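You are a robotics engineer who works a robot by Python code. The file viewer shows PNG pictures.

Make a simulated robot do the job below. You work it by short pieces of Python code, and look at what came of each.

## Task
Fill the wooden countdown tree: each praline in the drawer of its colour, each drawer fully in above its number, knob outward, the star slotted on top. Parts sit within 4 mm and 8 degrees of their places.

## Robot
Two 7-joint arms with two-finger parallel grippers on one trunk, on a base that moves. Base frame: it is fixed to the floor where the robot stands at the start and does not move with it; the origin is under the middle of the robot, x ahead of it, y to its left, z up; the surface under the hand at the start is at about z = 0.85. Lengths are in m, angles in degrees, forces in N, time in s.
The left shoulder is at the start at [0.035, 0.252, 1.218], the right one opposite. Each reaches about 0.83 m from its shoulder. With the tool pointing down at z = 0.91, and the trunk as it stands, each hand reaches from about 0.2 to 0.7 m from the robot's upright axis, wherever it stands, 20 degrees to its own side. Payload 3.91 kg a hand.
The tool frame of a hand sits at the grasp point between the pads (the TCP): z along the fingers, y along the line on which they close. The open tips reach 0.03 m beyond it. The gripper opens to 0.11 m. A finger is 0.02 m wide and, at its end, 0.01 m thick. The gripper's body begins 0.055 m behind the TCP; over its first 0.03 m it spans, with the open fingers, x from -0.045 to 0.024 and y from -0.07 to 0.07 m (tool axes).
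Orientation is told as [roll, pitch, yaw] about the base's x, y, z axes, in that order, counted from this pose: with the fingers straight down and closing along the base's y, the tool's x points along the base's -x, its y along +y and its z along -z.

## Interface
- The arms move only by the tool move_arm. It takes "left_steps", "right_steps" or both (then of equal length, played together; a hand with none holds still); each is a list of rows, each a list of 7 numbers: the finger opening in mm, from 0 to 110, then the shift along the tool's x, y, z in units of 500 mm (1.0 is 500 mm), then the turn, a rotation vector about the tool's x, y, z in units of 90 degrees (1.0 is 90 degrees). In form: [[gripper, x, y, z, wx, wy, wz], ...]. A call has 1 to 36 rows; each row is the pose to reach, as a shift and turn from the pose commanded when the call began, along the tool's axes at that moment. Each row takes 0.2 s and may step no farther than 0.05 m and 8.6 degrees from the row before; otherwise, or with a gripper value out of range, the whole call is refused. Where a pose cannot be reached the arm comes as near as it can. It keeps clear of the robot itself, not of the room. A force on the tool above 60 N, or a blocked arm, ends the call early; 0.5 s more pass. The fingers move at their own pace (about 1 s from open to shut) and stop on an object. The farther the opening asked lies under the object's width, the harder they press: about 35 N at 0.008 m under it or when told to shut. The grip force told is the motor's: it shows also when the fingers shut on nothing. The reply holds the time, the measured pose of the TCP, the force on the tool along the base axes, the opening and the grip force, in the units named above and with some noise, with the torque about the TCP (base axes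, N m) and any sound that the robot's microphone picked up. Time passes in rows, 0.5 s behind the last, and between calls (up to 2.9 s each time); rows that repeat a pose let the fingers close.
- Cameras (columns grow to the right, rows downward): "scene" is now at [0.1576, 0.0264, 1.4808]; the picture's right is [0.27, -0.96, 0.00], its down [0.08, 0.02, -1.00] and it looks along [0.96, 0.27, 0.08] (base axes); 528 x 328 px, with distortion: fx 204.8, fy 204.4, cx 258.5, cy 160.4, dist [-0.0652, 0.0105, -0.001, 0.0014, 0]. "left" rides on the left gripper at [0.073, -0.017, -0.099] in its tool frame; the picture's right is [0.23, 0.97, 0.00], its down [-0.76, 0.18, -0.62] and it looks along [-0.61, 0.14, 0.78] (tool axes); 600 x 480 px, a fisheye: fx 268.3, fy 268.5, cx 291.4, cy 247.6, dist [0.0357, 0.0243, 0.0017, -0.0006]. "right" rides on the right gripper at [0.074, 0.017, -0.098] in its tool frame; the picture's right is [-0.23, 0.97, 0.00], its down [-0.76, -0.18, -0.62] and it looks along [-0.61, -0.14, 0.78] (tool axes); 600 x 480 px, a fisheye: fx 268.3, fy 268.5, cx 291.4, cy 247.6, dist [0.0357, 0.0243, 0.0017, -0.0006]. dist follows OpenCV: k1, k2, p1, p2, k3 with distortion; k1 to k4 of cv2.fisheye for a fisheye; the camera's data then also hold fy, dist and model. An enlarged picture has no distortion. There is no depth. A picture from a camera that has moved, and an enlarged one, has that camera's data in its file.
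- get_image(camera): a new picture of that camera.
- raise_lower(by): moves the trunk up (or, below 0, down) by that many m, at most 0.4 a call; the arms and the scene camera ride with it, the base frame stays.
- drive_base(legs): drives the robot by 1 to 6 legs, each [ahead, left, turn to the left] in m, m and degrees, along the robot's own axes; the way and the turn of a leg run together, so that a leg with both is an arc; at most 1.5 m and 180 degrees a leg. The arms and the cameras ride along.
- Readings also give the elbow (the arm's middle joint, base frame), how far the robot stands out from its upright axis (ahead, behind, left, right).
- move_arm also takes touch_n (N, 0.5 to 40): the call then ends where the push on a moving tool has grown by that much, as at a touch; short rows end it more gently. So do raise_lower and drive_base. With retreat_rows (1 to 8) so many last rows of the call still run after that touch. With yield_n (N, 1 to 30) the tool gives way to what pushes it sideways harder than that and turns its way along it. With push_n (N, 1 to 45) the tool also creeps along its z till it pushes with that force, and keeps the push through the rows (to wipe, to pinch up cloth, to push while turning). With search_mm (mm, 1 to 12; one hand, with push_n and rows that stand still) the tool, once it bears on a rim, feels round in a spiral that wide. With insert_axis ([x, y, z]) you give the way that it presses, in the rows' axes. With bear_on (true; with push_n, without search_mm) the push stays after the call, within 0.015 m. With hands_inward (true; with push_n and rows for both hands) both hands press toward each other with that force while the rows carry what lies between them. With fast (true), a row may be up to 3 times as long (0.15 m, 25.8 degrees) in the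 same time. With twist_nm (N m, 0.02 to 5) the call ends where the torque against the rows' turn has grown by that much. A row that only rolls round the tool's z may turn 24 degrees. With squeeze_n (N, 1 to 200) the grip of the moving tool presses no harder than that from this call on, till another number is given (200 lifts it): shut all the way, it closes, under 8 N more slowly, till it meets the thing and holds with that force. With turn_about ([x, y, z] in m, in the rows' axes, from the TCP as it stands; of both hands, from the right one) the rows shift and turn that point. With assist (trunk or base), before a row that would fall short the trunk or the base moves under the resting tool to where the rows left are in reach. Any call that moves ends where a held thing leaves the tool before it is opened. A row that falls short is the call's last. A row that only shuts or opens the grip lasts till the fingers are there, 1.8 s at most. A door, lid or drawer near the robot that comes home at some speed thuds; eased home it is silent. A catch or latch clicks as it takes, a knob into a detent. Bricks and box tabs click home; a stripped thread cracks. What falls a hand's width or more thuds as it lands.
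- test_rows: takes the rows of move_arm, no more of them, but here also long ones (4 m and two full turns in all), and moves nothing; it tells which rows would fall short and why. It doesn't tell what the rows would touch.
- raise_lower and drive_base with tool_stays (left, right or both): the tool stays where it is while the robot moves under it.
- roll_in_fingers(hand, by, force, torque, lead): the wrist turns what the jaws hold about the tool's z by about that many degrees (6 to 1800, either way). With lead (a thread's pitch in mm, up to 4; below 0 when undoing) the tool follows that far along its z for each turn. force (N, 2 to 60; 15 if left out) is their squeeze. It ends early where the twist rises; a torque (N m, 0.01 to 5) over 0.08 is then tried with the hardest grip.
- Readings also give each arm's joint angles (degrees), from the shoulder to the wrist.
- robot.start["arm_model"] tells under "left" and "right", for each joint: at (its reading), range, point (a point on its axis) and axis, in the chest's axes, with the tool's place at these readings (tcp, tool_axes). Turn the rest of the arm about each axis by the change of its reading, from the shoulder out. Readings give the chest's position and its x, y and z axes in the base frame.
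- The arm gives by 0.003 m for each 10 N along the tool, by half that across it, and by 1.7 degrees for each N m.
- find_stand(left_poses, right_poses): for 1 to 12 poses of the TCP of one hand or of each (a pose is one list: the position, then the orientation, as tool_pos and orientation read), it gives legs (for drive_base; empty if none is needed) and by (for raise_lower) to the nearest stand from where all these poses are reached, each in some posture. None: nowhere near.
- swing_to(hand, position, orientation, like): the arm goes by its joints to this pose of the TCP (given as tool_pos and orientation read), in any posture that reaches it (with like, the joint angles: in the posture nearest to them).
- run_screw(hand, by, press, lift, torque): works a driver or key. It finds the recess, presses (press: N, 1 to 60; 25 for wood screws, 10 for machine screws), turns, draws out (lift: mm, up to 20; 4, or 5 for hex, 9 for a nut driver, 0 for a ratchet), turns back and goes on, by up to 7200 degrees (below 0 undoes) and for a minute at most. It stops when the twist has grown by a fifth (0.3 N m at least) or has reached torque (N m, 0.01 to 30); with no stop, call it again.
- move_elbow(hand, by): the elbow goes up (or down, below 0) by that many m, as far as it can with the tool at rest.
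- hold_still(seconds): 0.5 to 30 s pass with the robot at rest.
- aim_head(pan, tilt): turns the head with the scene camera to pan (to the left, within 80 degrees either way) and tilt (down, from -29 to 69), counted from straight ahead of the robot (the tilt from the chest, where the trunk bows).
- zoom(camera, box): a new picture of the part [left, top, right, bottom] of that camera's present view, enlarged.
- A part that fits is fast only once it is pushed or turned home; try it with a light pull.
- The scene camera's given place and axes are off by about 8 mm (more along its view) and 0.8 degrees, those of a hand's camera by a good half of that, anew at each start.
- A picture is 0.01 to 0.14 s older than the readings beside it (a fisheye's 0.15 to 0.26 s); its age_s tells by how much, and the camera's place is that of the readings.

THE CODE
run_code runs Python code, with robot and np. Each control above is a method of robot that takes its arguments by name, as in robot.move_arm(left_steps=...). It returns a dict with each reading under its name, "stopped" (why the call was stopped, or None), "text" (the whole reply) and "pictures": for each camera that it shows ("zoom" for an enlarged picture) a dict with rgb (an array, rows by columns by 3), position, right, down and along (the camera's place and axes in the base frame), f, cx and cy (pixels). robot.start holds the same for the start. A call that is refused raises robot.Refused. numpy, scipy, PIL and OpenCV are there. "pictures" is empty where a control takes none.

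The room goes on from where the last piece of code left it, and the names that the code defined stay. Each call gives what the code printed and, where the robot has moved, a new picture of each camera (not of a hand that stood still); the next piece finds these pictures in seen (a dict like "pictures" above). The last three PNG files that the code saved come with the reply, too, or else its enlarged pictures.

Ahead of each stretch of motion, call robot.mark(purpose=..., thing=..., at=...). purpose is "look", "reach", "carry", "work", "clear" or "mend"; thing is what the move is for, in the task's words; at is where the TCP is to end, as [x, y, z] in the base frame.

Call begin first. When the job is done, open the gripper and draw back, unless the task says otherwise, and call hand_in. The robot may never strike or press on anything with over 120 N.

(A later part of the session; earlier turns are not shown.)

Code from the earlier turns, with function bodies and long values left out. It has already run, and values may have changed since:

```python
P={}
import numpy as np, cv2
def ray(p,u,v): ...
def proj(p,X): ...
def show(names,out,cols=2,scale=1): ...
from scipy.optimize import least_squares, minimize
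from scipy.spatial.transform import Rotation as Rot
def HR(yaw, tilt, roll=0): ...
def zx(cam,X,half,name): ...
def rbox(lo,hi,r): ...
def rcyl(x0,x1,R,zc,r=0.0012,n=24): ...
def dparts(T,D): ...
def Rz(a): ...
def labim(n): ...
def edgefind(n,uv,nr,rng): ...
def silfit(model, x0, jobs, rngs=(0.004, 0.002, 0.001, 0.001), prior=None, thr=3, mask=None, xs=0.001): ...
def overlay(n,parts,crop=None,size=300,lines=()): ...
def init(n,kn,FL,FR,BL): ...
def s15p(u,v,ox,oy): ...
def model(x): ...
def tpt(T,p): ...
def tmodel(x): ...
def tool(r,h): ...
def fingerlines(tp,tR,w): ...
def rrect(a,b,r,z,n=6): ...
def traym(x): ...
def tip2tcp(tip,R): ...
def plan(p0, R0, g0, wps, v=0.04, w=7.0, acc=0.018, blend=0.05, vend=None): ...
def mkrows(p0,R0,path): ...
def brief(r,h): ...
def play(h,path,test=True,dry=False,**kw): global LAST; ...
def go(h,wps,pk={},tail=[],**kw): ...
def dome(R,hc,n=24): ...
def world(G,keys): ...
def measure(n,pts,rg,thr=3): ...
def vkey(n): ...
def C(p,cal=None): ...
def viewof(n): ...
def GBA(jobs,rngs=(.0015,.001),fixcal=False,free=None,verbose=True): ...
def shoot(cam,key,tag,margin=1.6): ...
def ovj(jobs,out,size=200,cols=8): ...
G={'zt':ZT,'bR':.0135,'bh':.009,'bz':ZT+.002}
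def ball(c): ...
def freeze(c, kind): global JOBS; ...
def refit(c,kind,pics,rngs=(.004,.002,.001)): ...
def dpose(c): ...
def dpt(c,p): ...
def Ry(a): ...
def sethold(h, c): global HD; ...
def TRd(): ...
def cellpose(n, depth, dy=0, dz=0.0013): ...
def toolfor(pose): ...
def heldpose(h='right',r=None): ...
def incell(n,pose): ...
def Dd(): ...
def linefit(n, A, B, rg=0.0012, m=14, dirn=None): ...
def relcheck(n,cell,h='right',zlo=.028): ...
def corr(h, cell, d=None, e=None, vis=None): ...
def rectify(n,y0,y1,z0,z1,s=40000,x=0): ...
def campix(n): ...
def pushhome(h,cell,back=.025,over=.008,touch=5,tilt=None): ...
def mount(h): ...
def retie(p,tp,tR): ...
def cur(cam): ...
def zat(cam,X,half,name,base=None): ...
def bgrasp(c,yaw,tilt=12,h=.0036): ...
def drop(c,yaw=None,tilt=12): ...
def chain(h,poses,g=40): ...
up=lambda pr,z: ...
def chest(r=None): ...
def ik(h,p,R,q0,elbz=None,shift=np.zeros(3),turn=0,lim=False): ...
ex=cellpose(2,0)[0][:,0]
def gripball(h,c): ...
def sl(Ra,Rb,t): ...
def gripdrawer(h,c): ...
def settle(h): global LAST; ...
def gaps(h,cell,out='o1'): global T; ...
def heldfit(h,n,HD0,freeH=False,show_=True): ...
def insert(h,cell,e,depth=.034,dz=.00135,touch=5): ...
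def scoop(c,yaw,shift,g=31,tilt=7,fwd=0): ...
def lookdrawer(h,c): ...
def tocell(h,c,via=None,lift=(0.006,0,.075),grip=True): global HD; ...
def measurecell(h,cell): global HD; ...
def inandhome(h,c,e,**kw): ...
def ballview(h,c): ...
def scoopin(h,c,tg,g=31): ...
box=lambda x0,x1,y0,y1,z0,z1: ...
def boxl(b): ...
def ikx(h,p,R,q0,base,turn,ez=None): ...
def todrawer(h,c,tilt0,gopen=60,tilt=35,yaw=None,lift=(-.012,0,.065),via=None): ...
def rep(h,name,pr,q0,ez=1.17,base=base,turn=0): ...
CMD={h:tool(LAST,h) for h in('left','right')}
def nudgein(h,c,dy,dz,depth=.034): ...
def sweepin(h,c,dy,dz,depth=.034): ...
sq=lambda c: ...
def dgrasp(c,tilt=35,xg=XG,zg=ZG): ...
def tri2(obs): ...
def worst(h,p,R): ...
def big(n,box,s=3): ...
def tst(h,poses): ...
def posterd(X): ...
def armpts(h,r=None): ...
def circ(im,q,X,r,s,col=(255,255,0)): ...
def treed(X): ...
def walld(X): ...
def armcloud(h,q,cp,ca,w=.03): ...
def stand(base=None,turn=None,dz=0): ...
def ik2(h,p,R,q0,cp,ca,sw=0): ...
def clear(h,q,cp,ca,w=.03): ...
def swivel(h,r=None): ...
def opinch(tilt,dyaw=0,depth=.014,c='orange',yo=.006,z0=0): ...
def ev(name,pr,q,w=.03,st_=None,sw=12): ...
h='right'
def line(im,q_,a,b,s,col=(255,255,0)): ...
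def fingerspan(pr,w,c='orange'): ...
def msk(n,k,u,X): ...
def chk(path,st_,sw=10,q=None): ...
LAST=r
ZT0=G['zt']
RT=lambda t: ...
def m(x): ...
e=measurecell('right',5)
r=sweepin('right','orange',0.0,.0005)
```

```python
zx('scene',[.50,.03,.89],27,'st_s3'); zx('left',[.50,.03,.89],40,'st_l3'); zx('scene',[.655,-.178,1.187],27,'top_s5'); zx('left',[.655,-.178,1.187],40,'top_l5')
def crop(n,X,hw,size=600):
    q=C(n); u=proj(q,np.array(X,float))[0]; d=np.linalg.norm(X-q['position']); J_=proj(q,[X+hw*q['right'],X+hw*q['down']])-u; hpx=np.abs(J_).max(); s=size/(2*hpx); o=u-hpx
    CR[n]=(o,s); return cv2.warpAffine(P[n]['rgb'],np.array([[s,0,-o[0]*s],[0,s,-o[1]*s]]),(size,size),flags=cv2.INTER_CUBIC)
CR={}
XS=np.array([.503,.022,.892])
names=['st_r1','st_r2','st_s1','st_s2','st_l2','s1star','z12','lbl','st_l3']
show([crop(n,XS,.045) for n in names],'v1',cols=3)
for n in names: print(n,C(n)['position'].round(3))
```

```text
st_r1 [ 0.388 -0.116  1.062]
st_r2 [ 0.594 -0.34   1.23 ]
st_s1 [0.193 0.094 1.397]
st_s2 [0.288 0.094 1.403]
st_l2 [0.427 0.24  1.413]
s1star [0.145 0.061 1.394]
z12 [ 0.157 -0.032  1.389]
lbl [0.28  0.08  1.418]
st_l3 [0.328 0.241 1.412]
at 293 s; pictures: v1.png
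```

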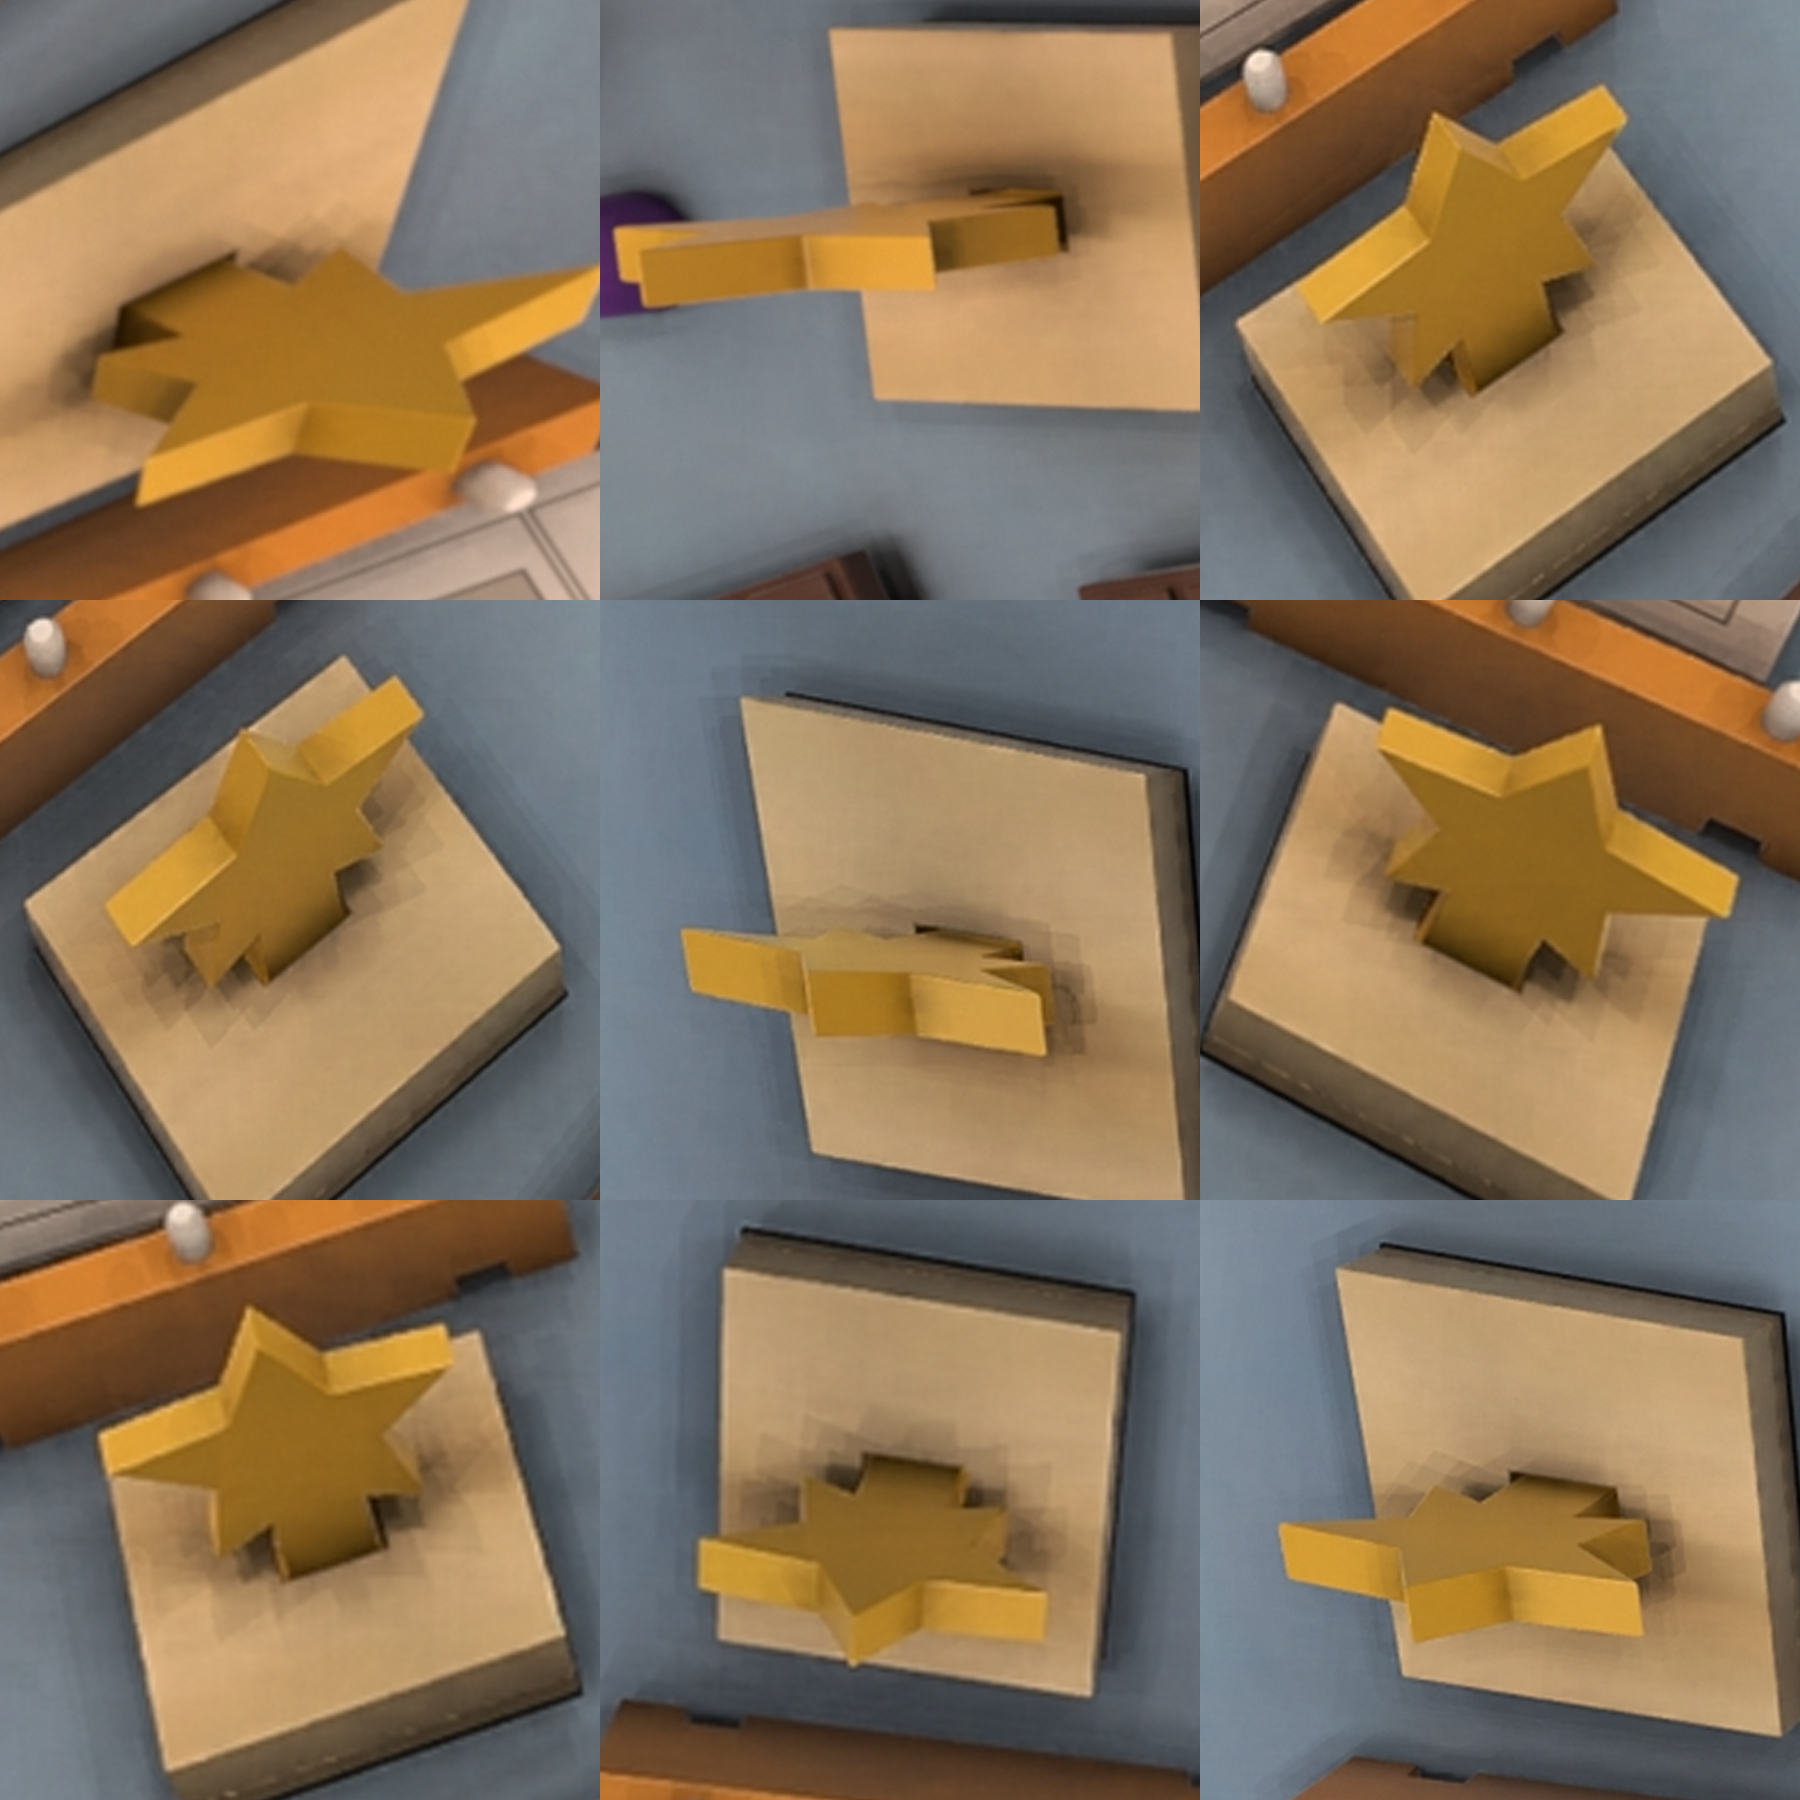

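```python
OB={'st_r1':((0,0),dict(fT=(475,420),bT=(455,472),fR=(148,458),bR=(137,505),fiR=(307,405),biR=(294,454),fiL=(447,345),fjL=(407,293),fLL=(343,248),fLR=(101,355),bLR=(94,392),fjR=(197,381))),
'st_s1':((1200,0),dict(fL=(1323,322),bL=(1298,289),fiL=(1427,240),biL=(1406,207),fT=(1457,146),bT=(1435,113),fiR=(1519,178),fR=(1627,118),bR=(1604,86),fjR=(1563,216),fLR=(1592,262),fLL=(1418,388),fjL=(1419,316),Bbl=(1237,321),Bfr=(1773,361))),
'st_s2':((0,600),dict(fL=(132,946),bL=(106,910),fiL=(235,853),biL=(211,817),fT=(270,766),bT=(245,730),fiR=(322,784),fR=(423,712),bR=(396,677),fLR=(381,846),fLL=(212,987),Bbl=(26,903),Bbr=(345,656),Bfr=(560,946))),
'st_l2':((600,600),dict(fR=(683,930),bR=(692,989),fT=(808,969),bT=(817,1036),fiL=(911,974),biL=(917,1034),fL=(1039,994),bL=(1046,1055),fLL=(1049,967),Bfr=(741,697),Bfl=(1145,773),Bbr=(812,1151))),
's1star':((1200,600),dict(fL=(1378,745),bL=(1387,709),fiL=(1503,796),fT=(1592,763),bT=(1600,725),fiR=(1606,853),fR=(1729,916),bR=(1738,879),fLR=(1593,983),fLL=(1386,874),fjL=(1438,829),fjR=(1609,912),Bbl=(1336,704),Bfl=(1228,999))),
'z12':((0,1200),dict(fL=(110,1475),bL=(100,1435),fT=(258,1346),bT=(249,1307),fiR=(330,1394),fR=(453,1364),bR=(443,1324),fLR=(421,1495),fLL=(219,1556),fiL=(228,1424),Bbr=(479,1332),Bfr=(565,1636),Bfl=(167,1771))),
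'lbl':((600,1200),dict(fR=(701,1540),bR=(699,1588),fT=(855,1614),bT=(853,1665),fL=(1047,1593),bL=(1045,1639),fiR=(818,1576),fiL=(923,1583),fLR=(805,1477),fLL=(1007,1510),Bfr=(724,1269),Bfl=(1120,1333),Bbl=(1091,1696),Bbr=(718,1638))),
'st_l3':((1200,1200),dict(fR=(1281,1523),bR=(1288,1577),fT=(1409,1584),bT=(1416,1641),fiL=(1507,1568),fL=(1637,1582),bL=(1643,1635),fLL=(1646,1520),fLR=(1437,1487),Bfr=(1337,1269),Bfl=(1743,1338),Bbr=(1403,1674),Bbl=(1781,1736))),
'st_r2':((600,0),dict(bT=(640,248),fT=(645,306),biR=(804,235),fiR=(807,290),bR=(932,236),fR=(935,289),bL=(615,228),Bbl=(831,30),Bbr=(1171,33),Bfl=(875,399)))}
ANG=dict(T=(0,1),iL=(36,0),L=(72,1),jL=(108,0),LL=(144,1),LR=(-144,1),jR=(-108,0),R=(-72,1),iR=(-36,0))
def starpt(k,Ro,Ri,t):
    a,o=ANG[k[1:]]; r=Ro if o else Ri; return np.array([t/2*(1 if k[0]=='b' else -1),r*np.sin(np.radians(a)),r*np.cos(np.radians(a))])
pics=list(OB)
def res(x,raw=False):
    R=Rot.from_euler('xyz',x[3:6]).as_matrix(); o=[]
    for i,n in enumerate(pics):
        off,d=OB[n]; q=C(n); oo,s=CR[n]; sh=x[15+3*i:18+3*i]
        for k,uv in d.items():
            X=(R@starpt(k,*x[6:9])+x[:3]) if k[0]!='B' else x[9:12]+Rz(np.degrees(x[12]))@[x[13]*(1 if k[1]=='b' else -1),x[14]*(1 if k[2]=='l' else -1),0]
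            o.append(((proj(q,X+sh)[0]-oo)*s+off-uv)/2)
        if not raw: o.append(sh/(.002 if n=='st_r2' else .001))
    return np.concatenate(o)
x0=np.r_[.503,.022,.892,0,0,0,.028,.013,.008,.503,.022,.866,0,.03,.03,np.zeros(3*len(pics))]
rr=least_squares(res,x0,x_scale=.001,loss='soft_l1'); xs_=rr.x
print('centre',xs_[:3],'rpy',np.degrees(xs_[3:6]),'Ro Ri t',xs_[6:9]*1000,'block',xs_[9:12],np.degrees(xs_[12]),xs_[13:15]*1000,'rms px',np.sqrt(np.mean(res(xs_,True)**2))*2)
print({n:(xs_[15+3*i:18+3*i]*1000).round(1).tolist() for i,n in enumerate(pics)})
XT=tpt(TRd(),[.03,0,.2365]); tn_=['top_r1','top_r2','top_s1','top_s2','top_s5','top_l5']
show([crop(n,XT,.05) for n in tn_],'v1',cols=3)
```

```text
centre [0.5113 0.0215 0.8989] rpy [ 0.0904 -0.0376  3.6391] Ro Ri t [26.6566 13.0319  7.2765] block [0.5111 0.0215 0.8678] 3.6014463418276845 [29.8075 29.8867] rms px 1.786777657309259
{'st_r1': [-0.4, -0.2, 0.6], 'st_s1': [0.1, -0.3, -0.1], 'st_s2': [-0.2, -0.1, -0.2], 'st_l2': [2.3, 0.9, 0.0], 's1star': [-0.3, -0.4, 0.4], 'z12': [0.0, -0.3, -0.3], 'lbl': [0.1, -0.2, -0.1], 'st_l3': [-0.5, 0.5, -0.5], 'st_r2': [0.6, 2.4, 1.5]}
at 293 s; pictures: v1.png
```

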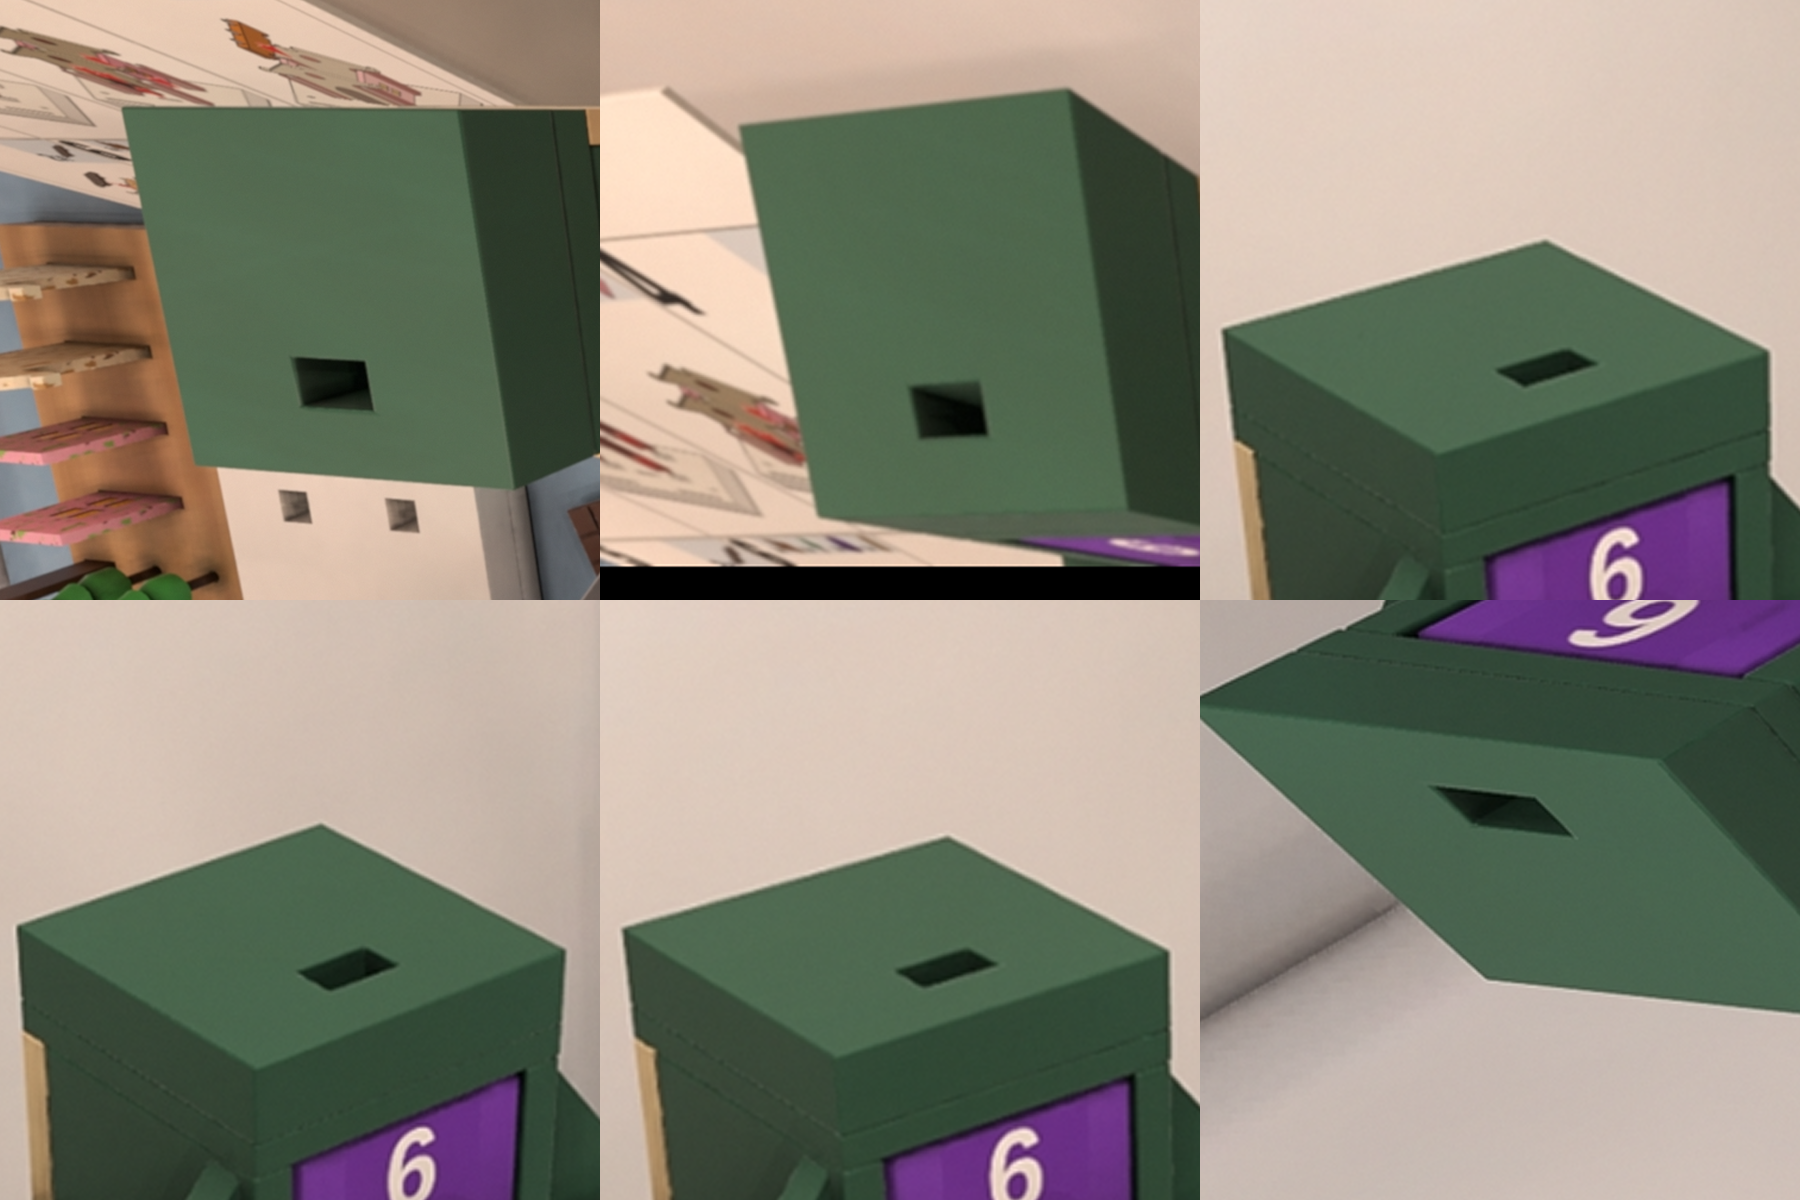

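```python
STAR=dict(c=xs_[:3].copy(),yaw=np.degrees(xs_[5]),Ro=xs_[6],Ri=xs_[7],t=xs_[8],zb=xs_[11]); XSs=xs_.copy(); picsS=pics
# tab width from where its side meets the lower points
for n,off,pts_ in (('s1star',(1200,600),[(1440,890),(1543,938),(1423,935),(1521,985)]),('z12',(0,1200),[(271,1524),(366,1497),(289,1576),(380,1546)]),('st_s1',(1200,0),[(1461,341),(1546,282),(1477,388),(1556,328)]),('st_r1',(0,0),[(295,284),(180,333)])):
    oo,s=CR[n]; sh=XSs[15+3*picsS.index(n):18+3*picsS.index(n)]; Rs_=Rz(STAR['yaw']); o_=[]
    for uv in pts_:
        u=(np.array(uv)-off)/s+oo; o,d=ray(C(n),*u); o=Rs_.T@(o-STAR['c']-sh); d=Rs_.T@d; o_.append(((o+d*(-STAR['t']/2-o[0])/d[0])[1:]*1000).round(1).tolist())
    print(n,o_)
OT={'top_r1':((0,0),dict(Bbl=(123,107),Bbr=(458,110),Bfr=(513,489),Bfl=(196,464),Sbl=(290,356),Sbr=(365,361),Sfr=(374,412),Sfl=(301,406))),
'top_r2':((600,0),dict(Bbl=(740,126),Bbr=(1068,89),Bfr=(1128,510),Bfl=(817,516),Sbl=(907,385),Sbr=(980,380),Sfr=(989,436),Sfl=(918,439))),
'top_s1':((1200,0),dict(Bbl=(1222,329),Bbr=(1546,240),Bfr=(1770,352),Bfl=(1438,455),Sbl=(1495,370),Sbr=(1569,348),Sfr=(1599,364),Sfl=(1525,387))),
'top_s2':((0,600),dict(Bbl=(17,927),Bbr=(321,824),Bfr=(566,951),Bfl=(258,1070),Sbl=(297,972),Sbr=(366,947),Sfr=(399,965),Sfl=(330,991))),
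'top_s5':((600,600),dict(Bbl=(622,929),Bbr=(947,836),Bfr=(1169,952),Bfl=(836,1058),Sbl=(895,971),Sbr=(969,948),Sfr=(999,964),Sfl=(925,988))),
'top_l5':((1200,600),dict(Bbr=(1487,980),Bfl=(1660,760),Sfr=(1429,785),Sfl=(1535,797),Sbl=(1577,838),Sbr=(1470,824)))}
picsT=list(OT)
def toppt(k,x):
    # x: front-middle of the top (3), yaw, depth, half width, slot x, slot y, slot half x, slot half y
    sx=1 if k[1]=='b' else -1; sy=1 if k[2]=='l' else -1
    l=[x[4]*(sx+1)/2,x[5]*sy,0] if k[0]=='B' else [x[6]+sx*x[8],x[7]+sy*x[9],0]
    return x[:3]+Rz(np.degrees(x[3]))@l
def res(x,raw=False):
    o=[]
    for i,n in enumerate(picsT):
        off,d=OT[n]; q=C(n); oo,s=CR[n]; sh=x[10+3*i:13+3*i]
        for k,uv in d.items(): o.append(((proj(q,toppt(k,x)+sh)[0]-oo)*s+off-uv)/1.5)
        if not raw: o.append(sh/(.003 if 'r' in n[3:] else .0015))
    if not raw: o.append(((x[:3]-tpt(TRd(),[0,0,0]))@Rz(G['tyaw']*1000))[:2]/.0005)
    return np.concatenate(o)
x0=np.r_[tpt(TRd(),[0,0,.2365]),np.radians(2.9),.064,.033,.02,0,.004,.008,np.zeros(3*len(picsT))]
rr=least_squares(res,x0,x_scale=.001,loss='soft_l1'); XT_=rr.x
print('front mid',XT_[:3],(XT_[:3]-tpt(TRd(),[0,0,0]))@Rz(G['tyaw']*1000),'yaw',np.degrees(XT_[3]),'dims',(XT_[4:10]*1000).round(2),'rms',np.sqrt(np.mean(res(XT_,True)**2))*1.5)
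print({n:(XT_[10+3*i:13+3*i]*1000).round(1).tolist() for i,n in enumerate(picsT)})
SLOT=XT_[:3]+Rz(np.degrees(XT_[3]))@[XT_[6],XT_[7],0]; print(SLOT)
```

```text
s1star [[8.3, -18.0], [-6.9, -17.2], [7.3, -30.9], [-7.8, -30.9]]
z12 [[6.8, -16.7], [-7.4, -17.8], [7.0, -31.5], [-7.1, -31.6]]
st_s1 [[7.1, -17.8], [-7.5, -17.7], [6.7, -31.9], [-7.3, -30.6]]
st_r1 [[7.6, -17.6], [-6.6, -18.5]]
front mid [ 0.6254 -0.1795  1.1795] [-0.0001  0.0001  0.2291] yaw 2.972125890236255 dims [64.64 33.39 17.34 -0.02  4.47  7.61] rms 0.9652003284951327
{'top_r1': [-3.1, 2.0, 3.9], 'top_r2': [-2.5, 1.7, 2.4], 'top_s1': [-0.1, -0.1, -0.2], 'top_s2': [0.2, -0.2, -0.4], 'top_s5': [0.1, -0.2, -0.3], 'top_l5': [-0.6, 0.9, -0.3]}
[ 0.6427 -0.1786  1.1795]
at 293 s; pictures: none, as the robot has not moved
```

```python
def sgrasp(c,yaw,tilt,deep=.007):
    R=HR(yaw-90,tilt); return tip2tcp(np.array(c)+deep*R[:,2],R),R
ctop=SLOT+[0,0,.031]
for dz in (0,.04):
  for tl in (-35,-20,0,12):
    st_=stand(None,None,dz); print('trunk',dz,'tilt',tl)
    q=ev('pick',sgrasp(STAR['c'],STAR['yaw'],tl),np.array([104,20,-108,95,-100,75,-30.]),.024,st_=st_)
    q=ev('hover',sgrasp(ctop+[0,0,.025],2.95,tl),np.array([140,40,-100,40,-60,100,-60.]),.008,st_=st_)
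    print('    ',tst('right',[(CMD['right'][0]-ex*.08,CMD['right'][1]),up(sgrasp(STAR['c'],STAR['yaw'],tl),.08),sgrasp(STAR['c'],STAR['yaw'],tl),up(sgrasp(STAR['c'],STAR['yaw'],tl),.25),sgrasp(ctop+[-.05,.03,.035],2.95,tl),sgrasp(ctop+[0,0,.03],2.95,tl),sgrasp(ctop,2.95,tl),sgrasp(ctop+[0,0,.045],2.95,tl)]) if dz==0 else '')
print(LAST['trunk travel left (down, up)'])
show([crop('top_r1',SLOT+[-.003,.002,.004],.014),crop('top_l5',SLOT,.014),crop('top_s2',SLOT,.014)],'v1',cols=3)
```

```text
trunk 0 tilt -35
pick       [0.512 0.008 0.918] [  99.   45. -107.   97.  -66.   45.  -58.] 0.0 tree ('hand', 36) wall ('elb', 131)
hover      [ 0.643 -0.192  1.254] [ 127.   30. -110.   24.  -38.  107.  -90.] 0.0 tree ('hand', 36) wall ('fore', 140)
     right hand would fall short: row 8 (row 8: joint 6 at its end (1 is at the shoulder); short by 0.004 m and 0.0 degrees; no clear posture reaches the last pose from here; it does with the base 0.1 m ahead and 0.0 to the left; it does with the tool turned by [22
trunk 0 tilt -20
pick       [0.512 0.014 0.92 ] [ 102.   40. -108.   99.  -82.   55.  -40.] 0.0 tree ('hand', 45) wall ('elb', 154)
hover      [ 0.643 -0.186  1.257] [ 131.   30. -109.   34.  -52.  104.  -85.] 0.0 tree ('hand', 37) wall ('hand', 167)
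     ok
trunk 0 tilt 0
pick       [0.511 0.022 0.922] [ 104.   30. -108.   98.  -94.   72.  -25.] 0.0 tree ('hand', 57) wall ('elb', 202)
hover      [ 0.643 -0.179  1.259] [ 133.   28. -107.   43.  -71.  105.  -78.] 0.0 tree ('hand', 40) wall ('hand', 167)
     ok
trunk 0 tilt 12
pick       [0.511 0.026 0.921] [ 103.   24. -108.   95.  -98.   83.  -21.] 0.0 tree ('hand', 69) wall ('elb', 238)
hover      [ 0.642 -0.174  1.258] [ 132.   26. -105.   48.  -82.  108.  -75.] 0.0 tree ('hand', 38) wall ('hand', 167)
     ok
trunk 0.04 tilt -35
pick       [0.512 0.008 0.918] [  93.   44. -106.   93.  -68.   43.  -61.] 0.0 tree ('hand', 36) wall ('elb', 138)
hover      [ 0.643 -0.192  1.254] [ 125.   35. -109.   35.  -39.  100.  -88.] 0.0 tree ('hand', 36) wall ('fore', 132)
     
trunk 0.04 tilt -20
pick       [0.512 0.014 0.92 ] [  98.   39. -108.   96.  -85.   52.  -41.] 0.0 tree ('hand', 45) wall ('elb', 161)
hover      [ 0.643 -0.186  1.257] [ 129.   34. -109.   43.  -53.   98.  -83.] 0.0 tree ('hand', 37) wall ('fore', 167)
     
trunk 0.04 tilt 0
pick       [0.511 0.022 0.922] [ 100.   29. -109.   95.  -97.   69.  -26.] 0.0 tree ('hand', 57) wall ('elb', 209)
hover      [ 0.643 -0.179  1.259] [ 130.   32. -107.   51.  -71.  101.  -75.] 0.0 tree ('hand', 40) wall ('hand', 167)
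     
trunk 0.04 tilt 12
pick       [0.511 0.026 0.921] [  99.   22. -109.   92. -101.   80.  -21.] 0.0 tree ('hand', 69) wall ('elb', 245)
hover      [ 0.642 -0.174  1.258] [ 130.   29. -105.   55.  -83.  104.  -71.] 0.0 tree ('hand', 38) wall ('hand', 167)
     
[-0.479, 0.035]
at 293 s; pictures: scene, v1.png
```

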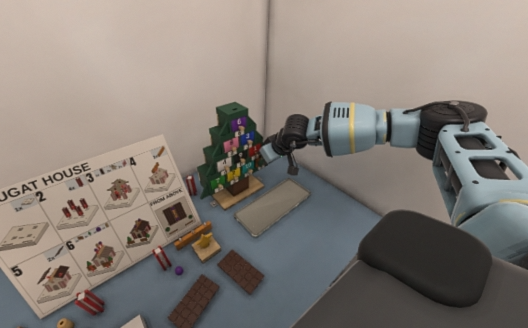

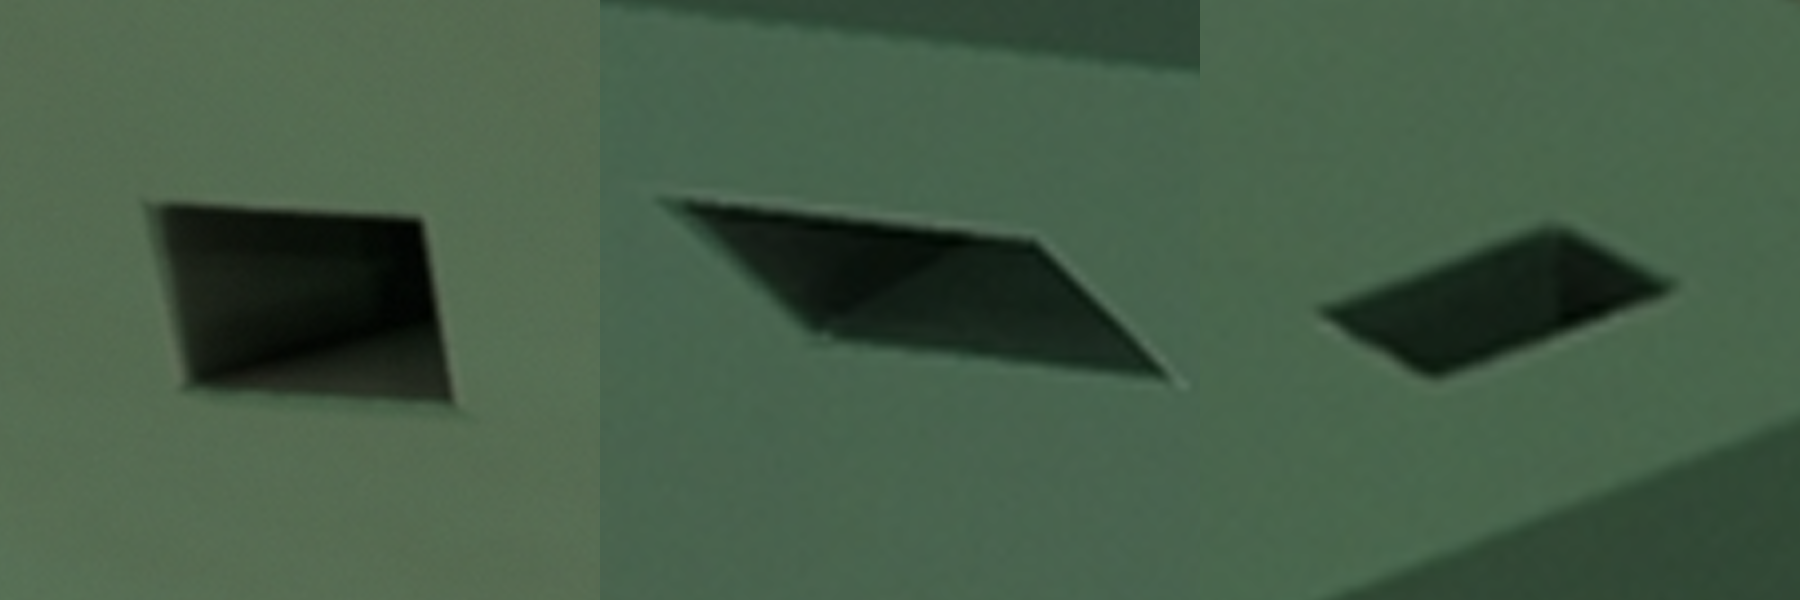

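```python
p0,R0=CMD[h]; sg=sgrasp(STAR['c'],STAR['yaw'],0,.008); rv=Rot.from_matrix(sg[1]@R0.T).as_rotvec(); RT=lambda t:Rot.from_rotvec(rv*t).as_matrix()@R0
path=plan(p0,R0,25,[(p0-ex*.06,RT(.03),25,.03),(np.array([.505,-.12,1.02]),RT(.5),26,.1),(sg[0]+[0,0,.075],sg[1],26,.035),(sg[0],sg[1],26)],v=.04,w=8,acc=.014,vend=.002)
q=np.array(LAST['right_joint angles']); mn=[]
for p,R,g in path:
    q,er=ik2(h,p,R,q,*stand(),12); a,b=clear(h,q,*stand(),g/1000); o_,_=armcloud(h,q,*stand(),g/1000); mn.append((min(a.values()),min(b.values()),int(posterd(o_['hand'][0])*1000),((p+.03*R[:,2])*1000).round().astype(int).tolist()))
for m_ in mn: print(m_)
assert min(min(m[:3]) for m in mn[3:])>25
robot.mark(purpose="reach", thing="star", at=list(sg[0]))
r=play(h,path)
```

```text
(2, 51, 233, [613, -267, 965])
(16, 44, 243, [588, -268, 965])
(42, 41, 239, [559, -255, 967])
(47, 46, 220, [550, -230, 972])
(52, 54, 202, [541, -205, 977])
(58, 65, 186, [533, -179, 981])
(61, 77, 171, [526, -154, 984])
(62, 91, 157, [520, -130, 985])
(65, 107, 145, [516, -105, 985])
(64, 123, 134, [514, -81, 983])
(66, 140, 123, [513, -58, 979])
(68, 157, 114, [512, -34, 975])
(71, 174, 109, [512, -10, 971])
(73, 190, 103, [511, 14, 961])
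(67, 198, 88, [511, 22, 929])
(60, 201, 77, [511, 22, 905])
(57, 202, 71, [511, 22, 893])
(56, 202, 70, [511, 22, 891])
right t 296.6 pos [0.5094, 0.0204, 0.9221] ori [0.0, 0.1, -86.5] F [0.8, 0.1, 0.1] T [0.02, 0.02, 0.0] w 0.0254 gf 0.0 
  q [100.3, 31.4, -102.8, 97.9, -96.4, 75.2, -25.7] elb [0.3707, -0.242, 1.1928] out [0.525, 0.28, 0.442, 0.471] stopped None
   ["right joints allow a turn about the tool's z of: [200.0, -140.0]"]
   err mm [-1.9 -1.1  1.2] deg [ 0.1   0.01 -0.14]
at 297 s; pictures: scene, right
```

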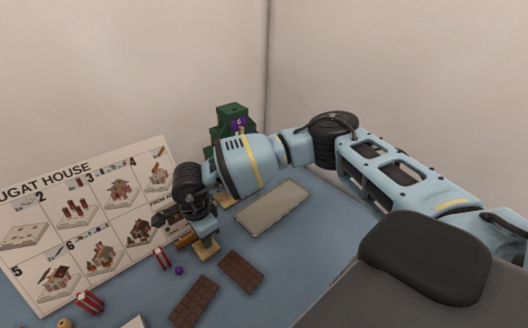

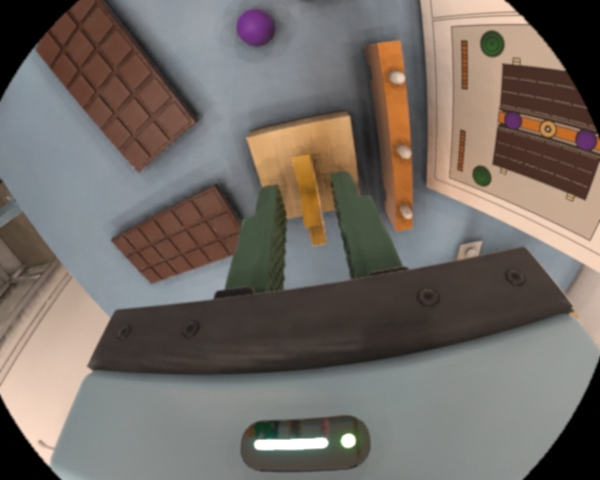

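```python
TABW=.0142; TABL=.045
def starlines(R,c,L=None):
    L=L or TABL; Ro,Ri,t=STAR['Ro'],STAR['Ri'],STAR['t']; o=[]
    for s in 'fb':
        x=t/2*(1 if s=='b' else -1)
        o.append(np.array([starpt(s+k,Ro,Ri,t) for k in('LR','jR','R','iR','T','iL','L','jL','LL')]+[[x,TABW/2,-.0177],[x,TABW/2,-L],[x,-TABW/2,-L],[x,-TABW/2,-.0177],starpt(s+'LR',Ro,Ri,t)])@R.T+c)
    for k in('T','L','R','iL','iR'): o.append(np.array([starpt(s+k,Ro,Ri,t) for s in 'fb'])@R.T+c)
    return o
def ovl(n,X,hw,lines,size=600,col=(0,255,255)):
    im=crop(n,np.array(X),hw,size); o,s=CR[n]; q=C(n)
    for l in lines: cv2.polylines(im,[(((proj(q,l)-o)*s)*16).astype(np.int32)],False,col,1,cv2.LINE_AA,4)
    return im
zx('right',STAR['c'],75,'sg_r'); zx('scene',STAR['c'],27,'sg_s'); zx('left',STAR['c'],40,'sg_l')
tp,tR=P['sg_r']['tool']; Ls=starlines(Rz(STAR['yaw']),STAR['c'],.031); Lf=fingerlines(tp,tR,LAST['right_grip_width'])
show([ovl(n,STAR['c'],.035,Ls+list(Lf)) for n in('sg_r','sg_s','sg_l')],'o1',cols=3)
print('star in tool',tR.T@(STAR['c']-tp)*1000)
```

```text
star in tool [ 0.9553  1.9336 23.2431]
at 297 s; pictures: o1.png
```

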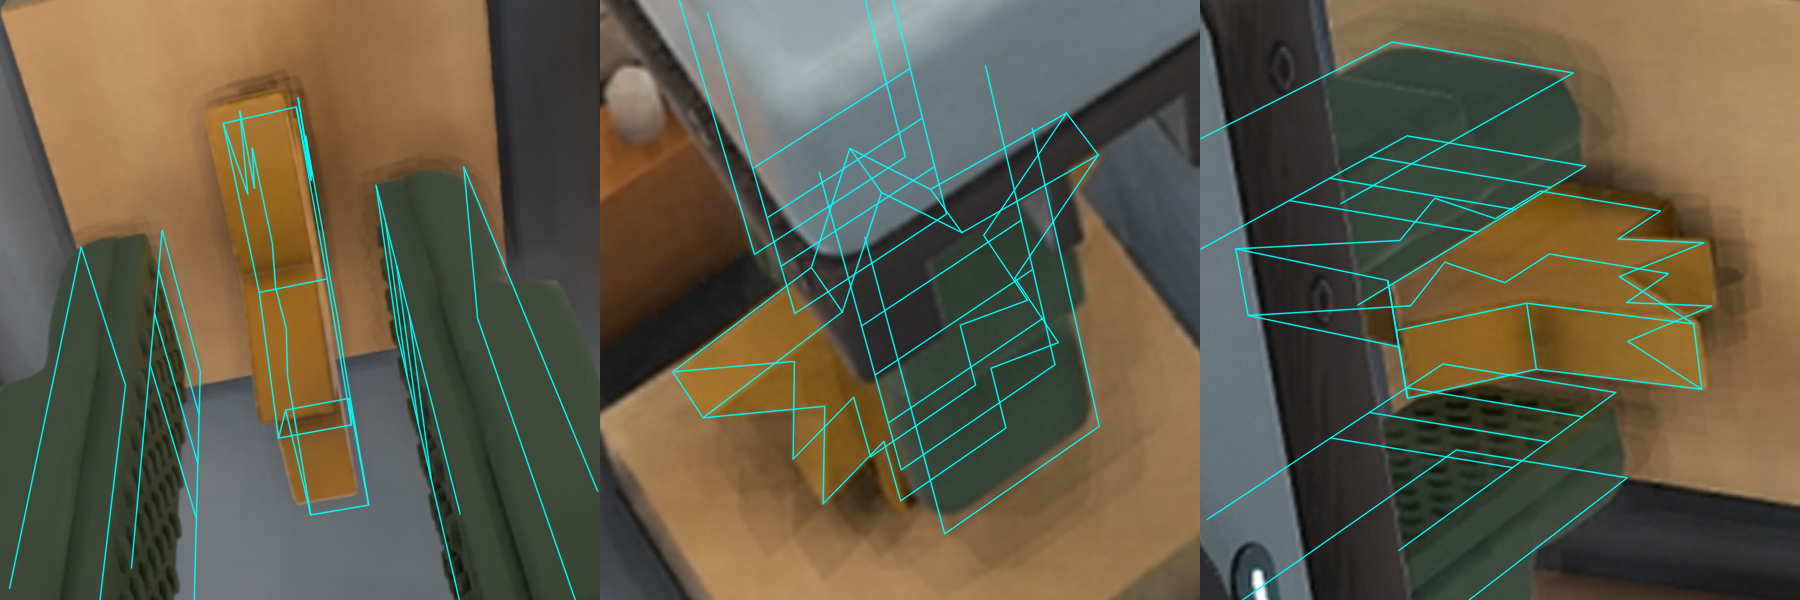

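```python
p0,R0=CMD[h]; p1=p0+R0@[.002,.0013,0]
r=play(h,[(p1,R0,22),(p1,R0,0)],squeeze_n=30)
assert .004<r['right_grip_width']<.0085 and r['right_grasp_force']>15
tp,tR=tool(LAST,h); HS=(tR.T@Rz(STAR['yaw']),tR.T@(STAR['c']-tp)); print('star in tool',HS[1]*1000)
zx('right',STAR['c'],75,'sg_r2'); zx('scene',STAR['c'],27,'sg_s2'); zx('left',STAR['c'],40,'sg_l2')
robot.mark(purpose="carry", thing="star", at=list(sgrasp(ctop,2.95,0,.008)[0]))
r=go(h,[(p1+[0,0,.03],R0,0)],pk=dict(v=.007,acc=.003,vend=.005),touch_n=8)
tp,tR=tool(LAST,h); cS=tp+tR@HS[1]
zx('right',cS,75,'sh_r'); zx('scene',cS-[0,0,.02],27,'sh_s'); zx('left',cS-[0,0,.02],40,'sh_l')
show([crop(n,cS-[0,0,.02],.045) for n in('sh_r','sh_s','sh_l')],'o1',cols=3)
```

```text
right t 297.6 pos [0.5113, 0.0232, 0.9217] ori [0.0, 0.1, -86.5] F [0.0, 0.0, 1.3] T [0.01, -0.02, -0.03] w 0.0079 gf 28.8 
  q [100.2, 31.2, -102.7, 97.6, -96.4, 75.2, -25.7] elb [0.3715, -0.2462, 1.1934] out [0.526, 0.28, 0.442, 0.47] stopped None
   ["right joints allow a turn about the tool's z of: [200.0, -140.0]"]
   err mm [-1.1 -0.4  0.8] deg [ 0.1   0.01 -0.14]
star in tool [-1.7228 -0.1338 22.8384]
right t 299.5 pos [0.5119, 0.0213, 0.9527] ori [0.0, 0.1, -86.5] F [-0.8, -0.5, 0.1] T [0.05, -0.03, -0.03] w 0.0076 gf 28.3 
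  q [104.1, 31.7, -102.4, 99.3, -93.2, 77.1, -25.5] elb [0.3742, -0.2435, 1.2115] out [0.527, 0.28, 0.442, 0.472] stopped None
   ["right joints allow a turn about the tool's z of: [200.0, -140.0]"]
   err mm [-0.5 -2.3  1.8] deg [ 0.1   0.01 -0.14]
at 299 s; pictures: scene, right, o1.png
```

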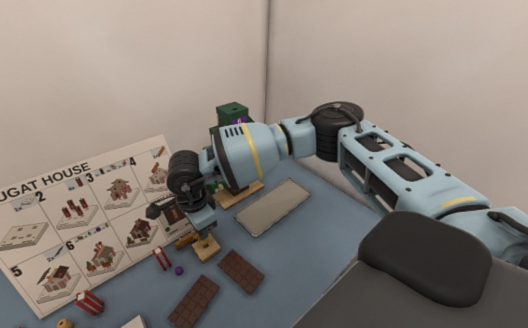

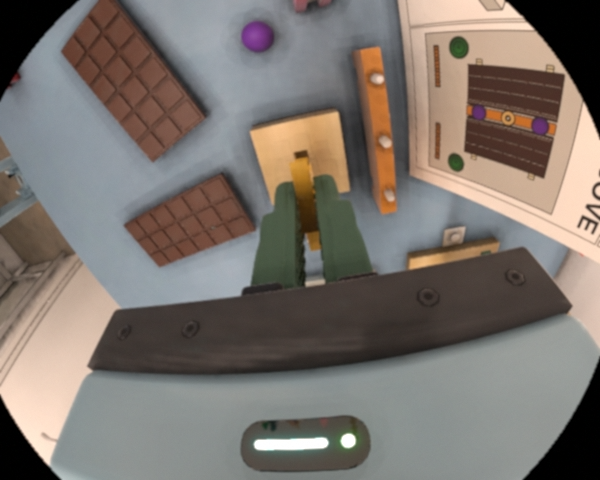

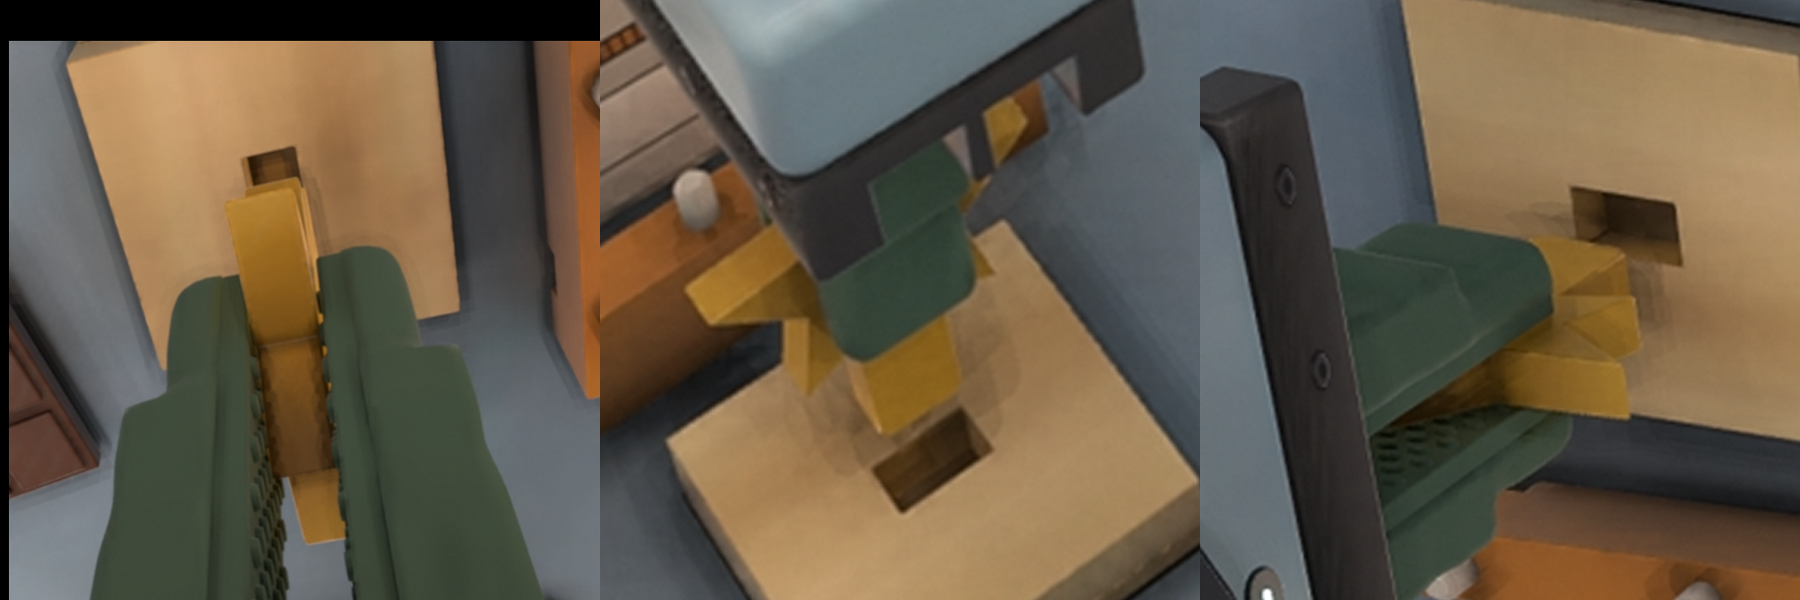

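```python
zx('right',cS,60,'sh_r'); zx('scene',cS-[0,0,.02],27,'sh_s'); zx('left',cS-[0,0,.02],40,'sh_l')
tp,tR=P['sh_r']['tool']; cS=tp+tR@HS[1]; RS=tR@HS[0]
hole=lambda c,yaw:np.array([[a*.00447,b*.0076,0] for a,b in((1,1),(1,-1),(-1,-1),(-1,1),(1,1))])@Rz(yaw).T+c
Ls=starlines(RS,cS,.045)+[hole(np.r_[STAR['c'][:2],STAR['zb']],STAR['yaw'])]
show([crop(n,cS-[0,0,.02],.033) for n in('sh_r','sh_s','sh_l')]+[ovl(n,cS-[0,0,.02],.033,Ls) for n in('sh_r','sh_s','sh_l')],'o1',cols=3)
```

```text
at 299 s; pictures: o1.png
```

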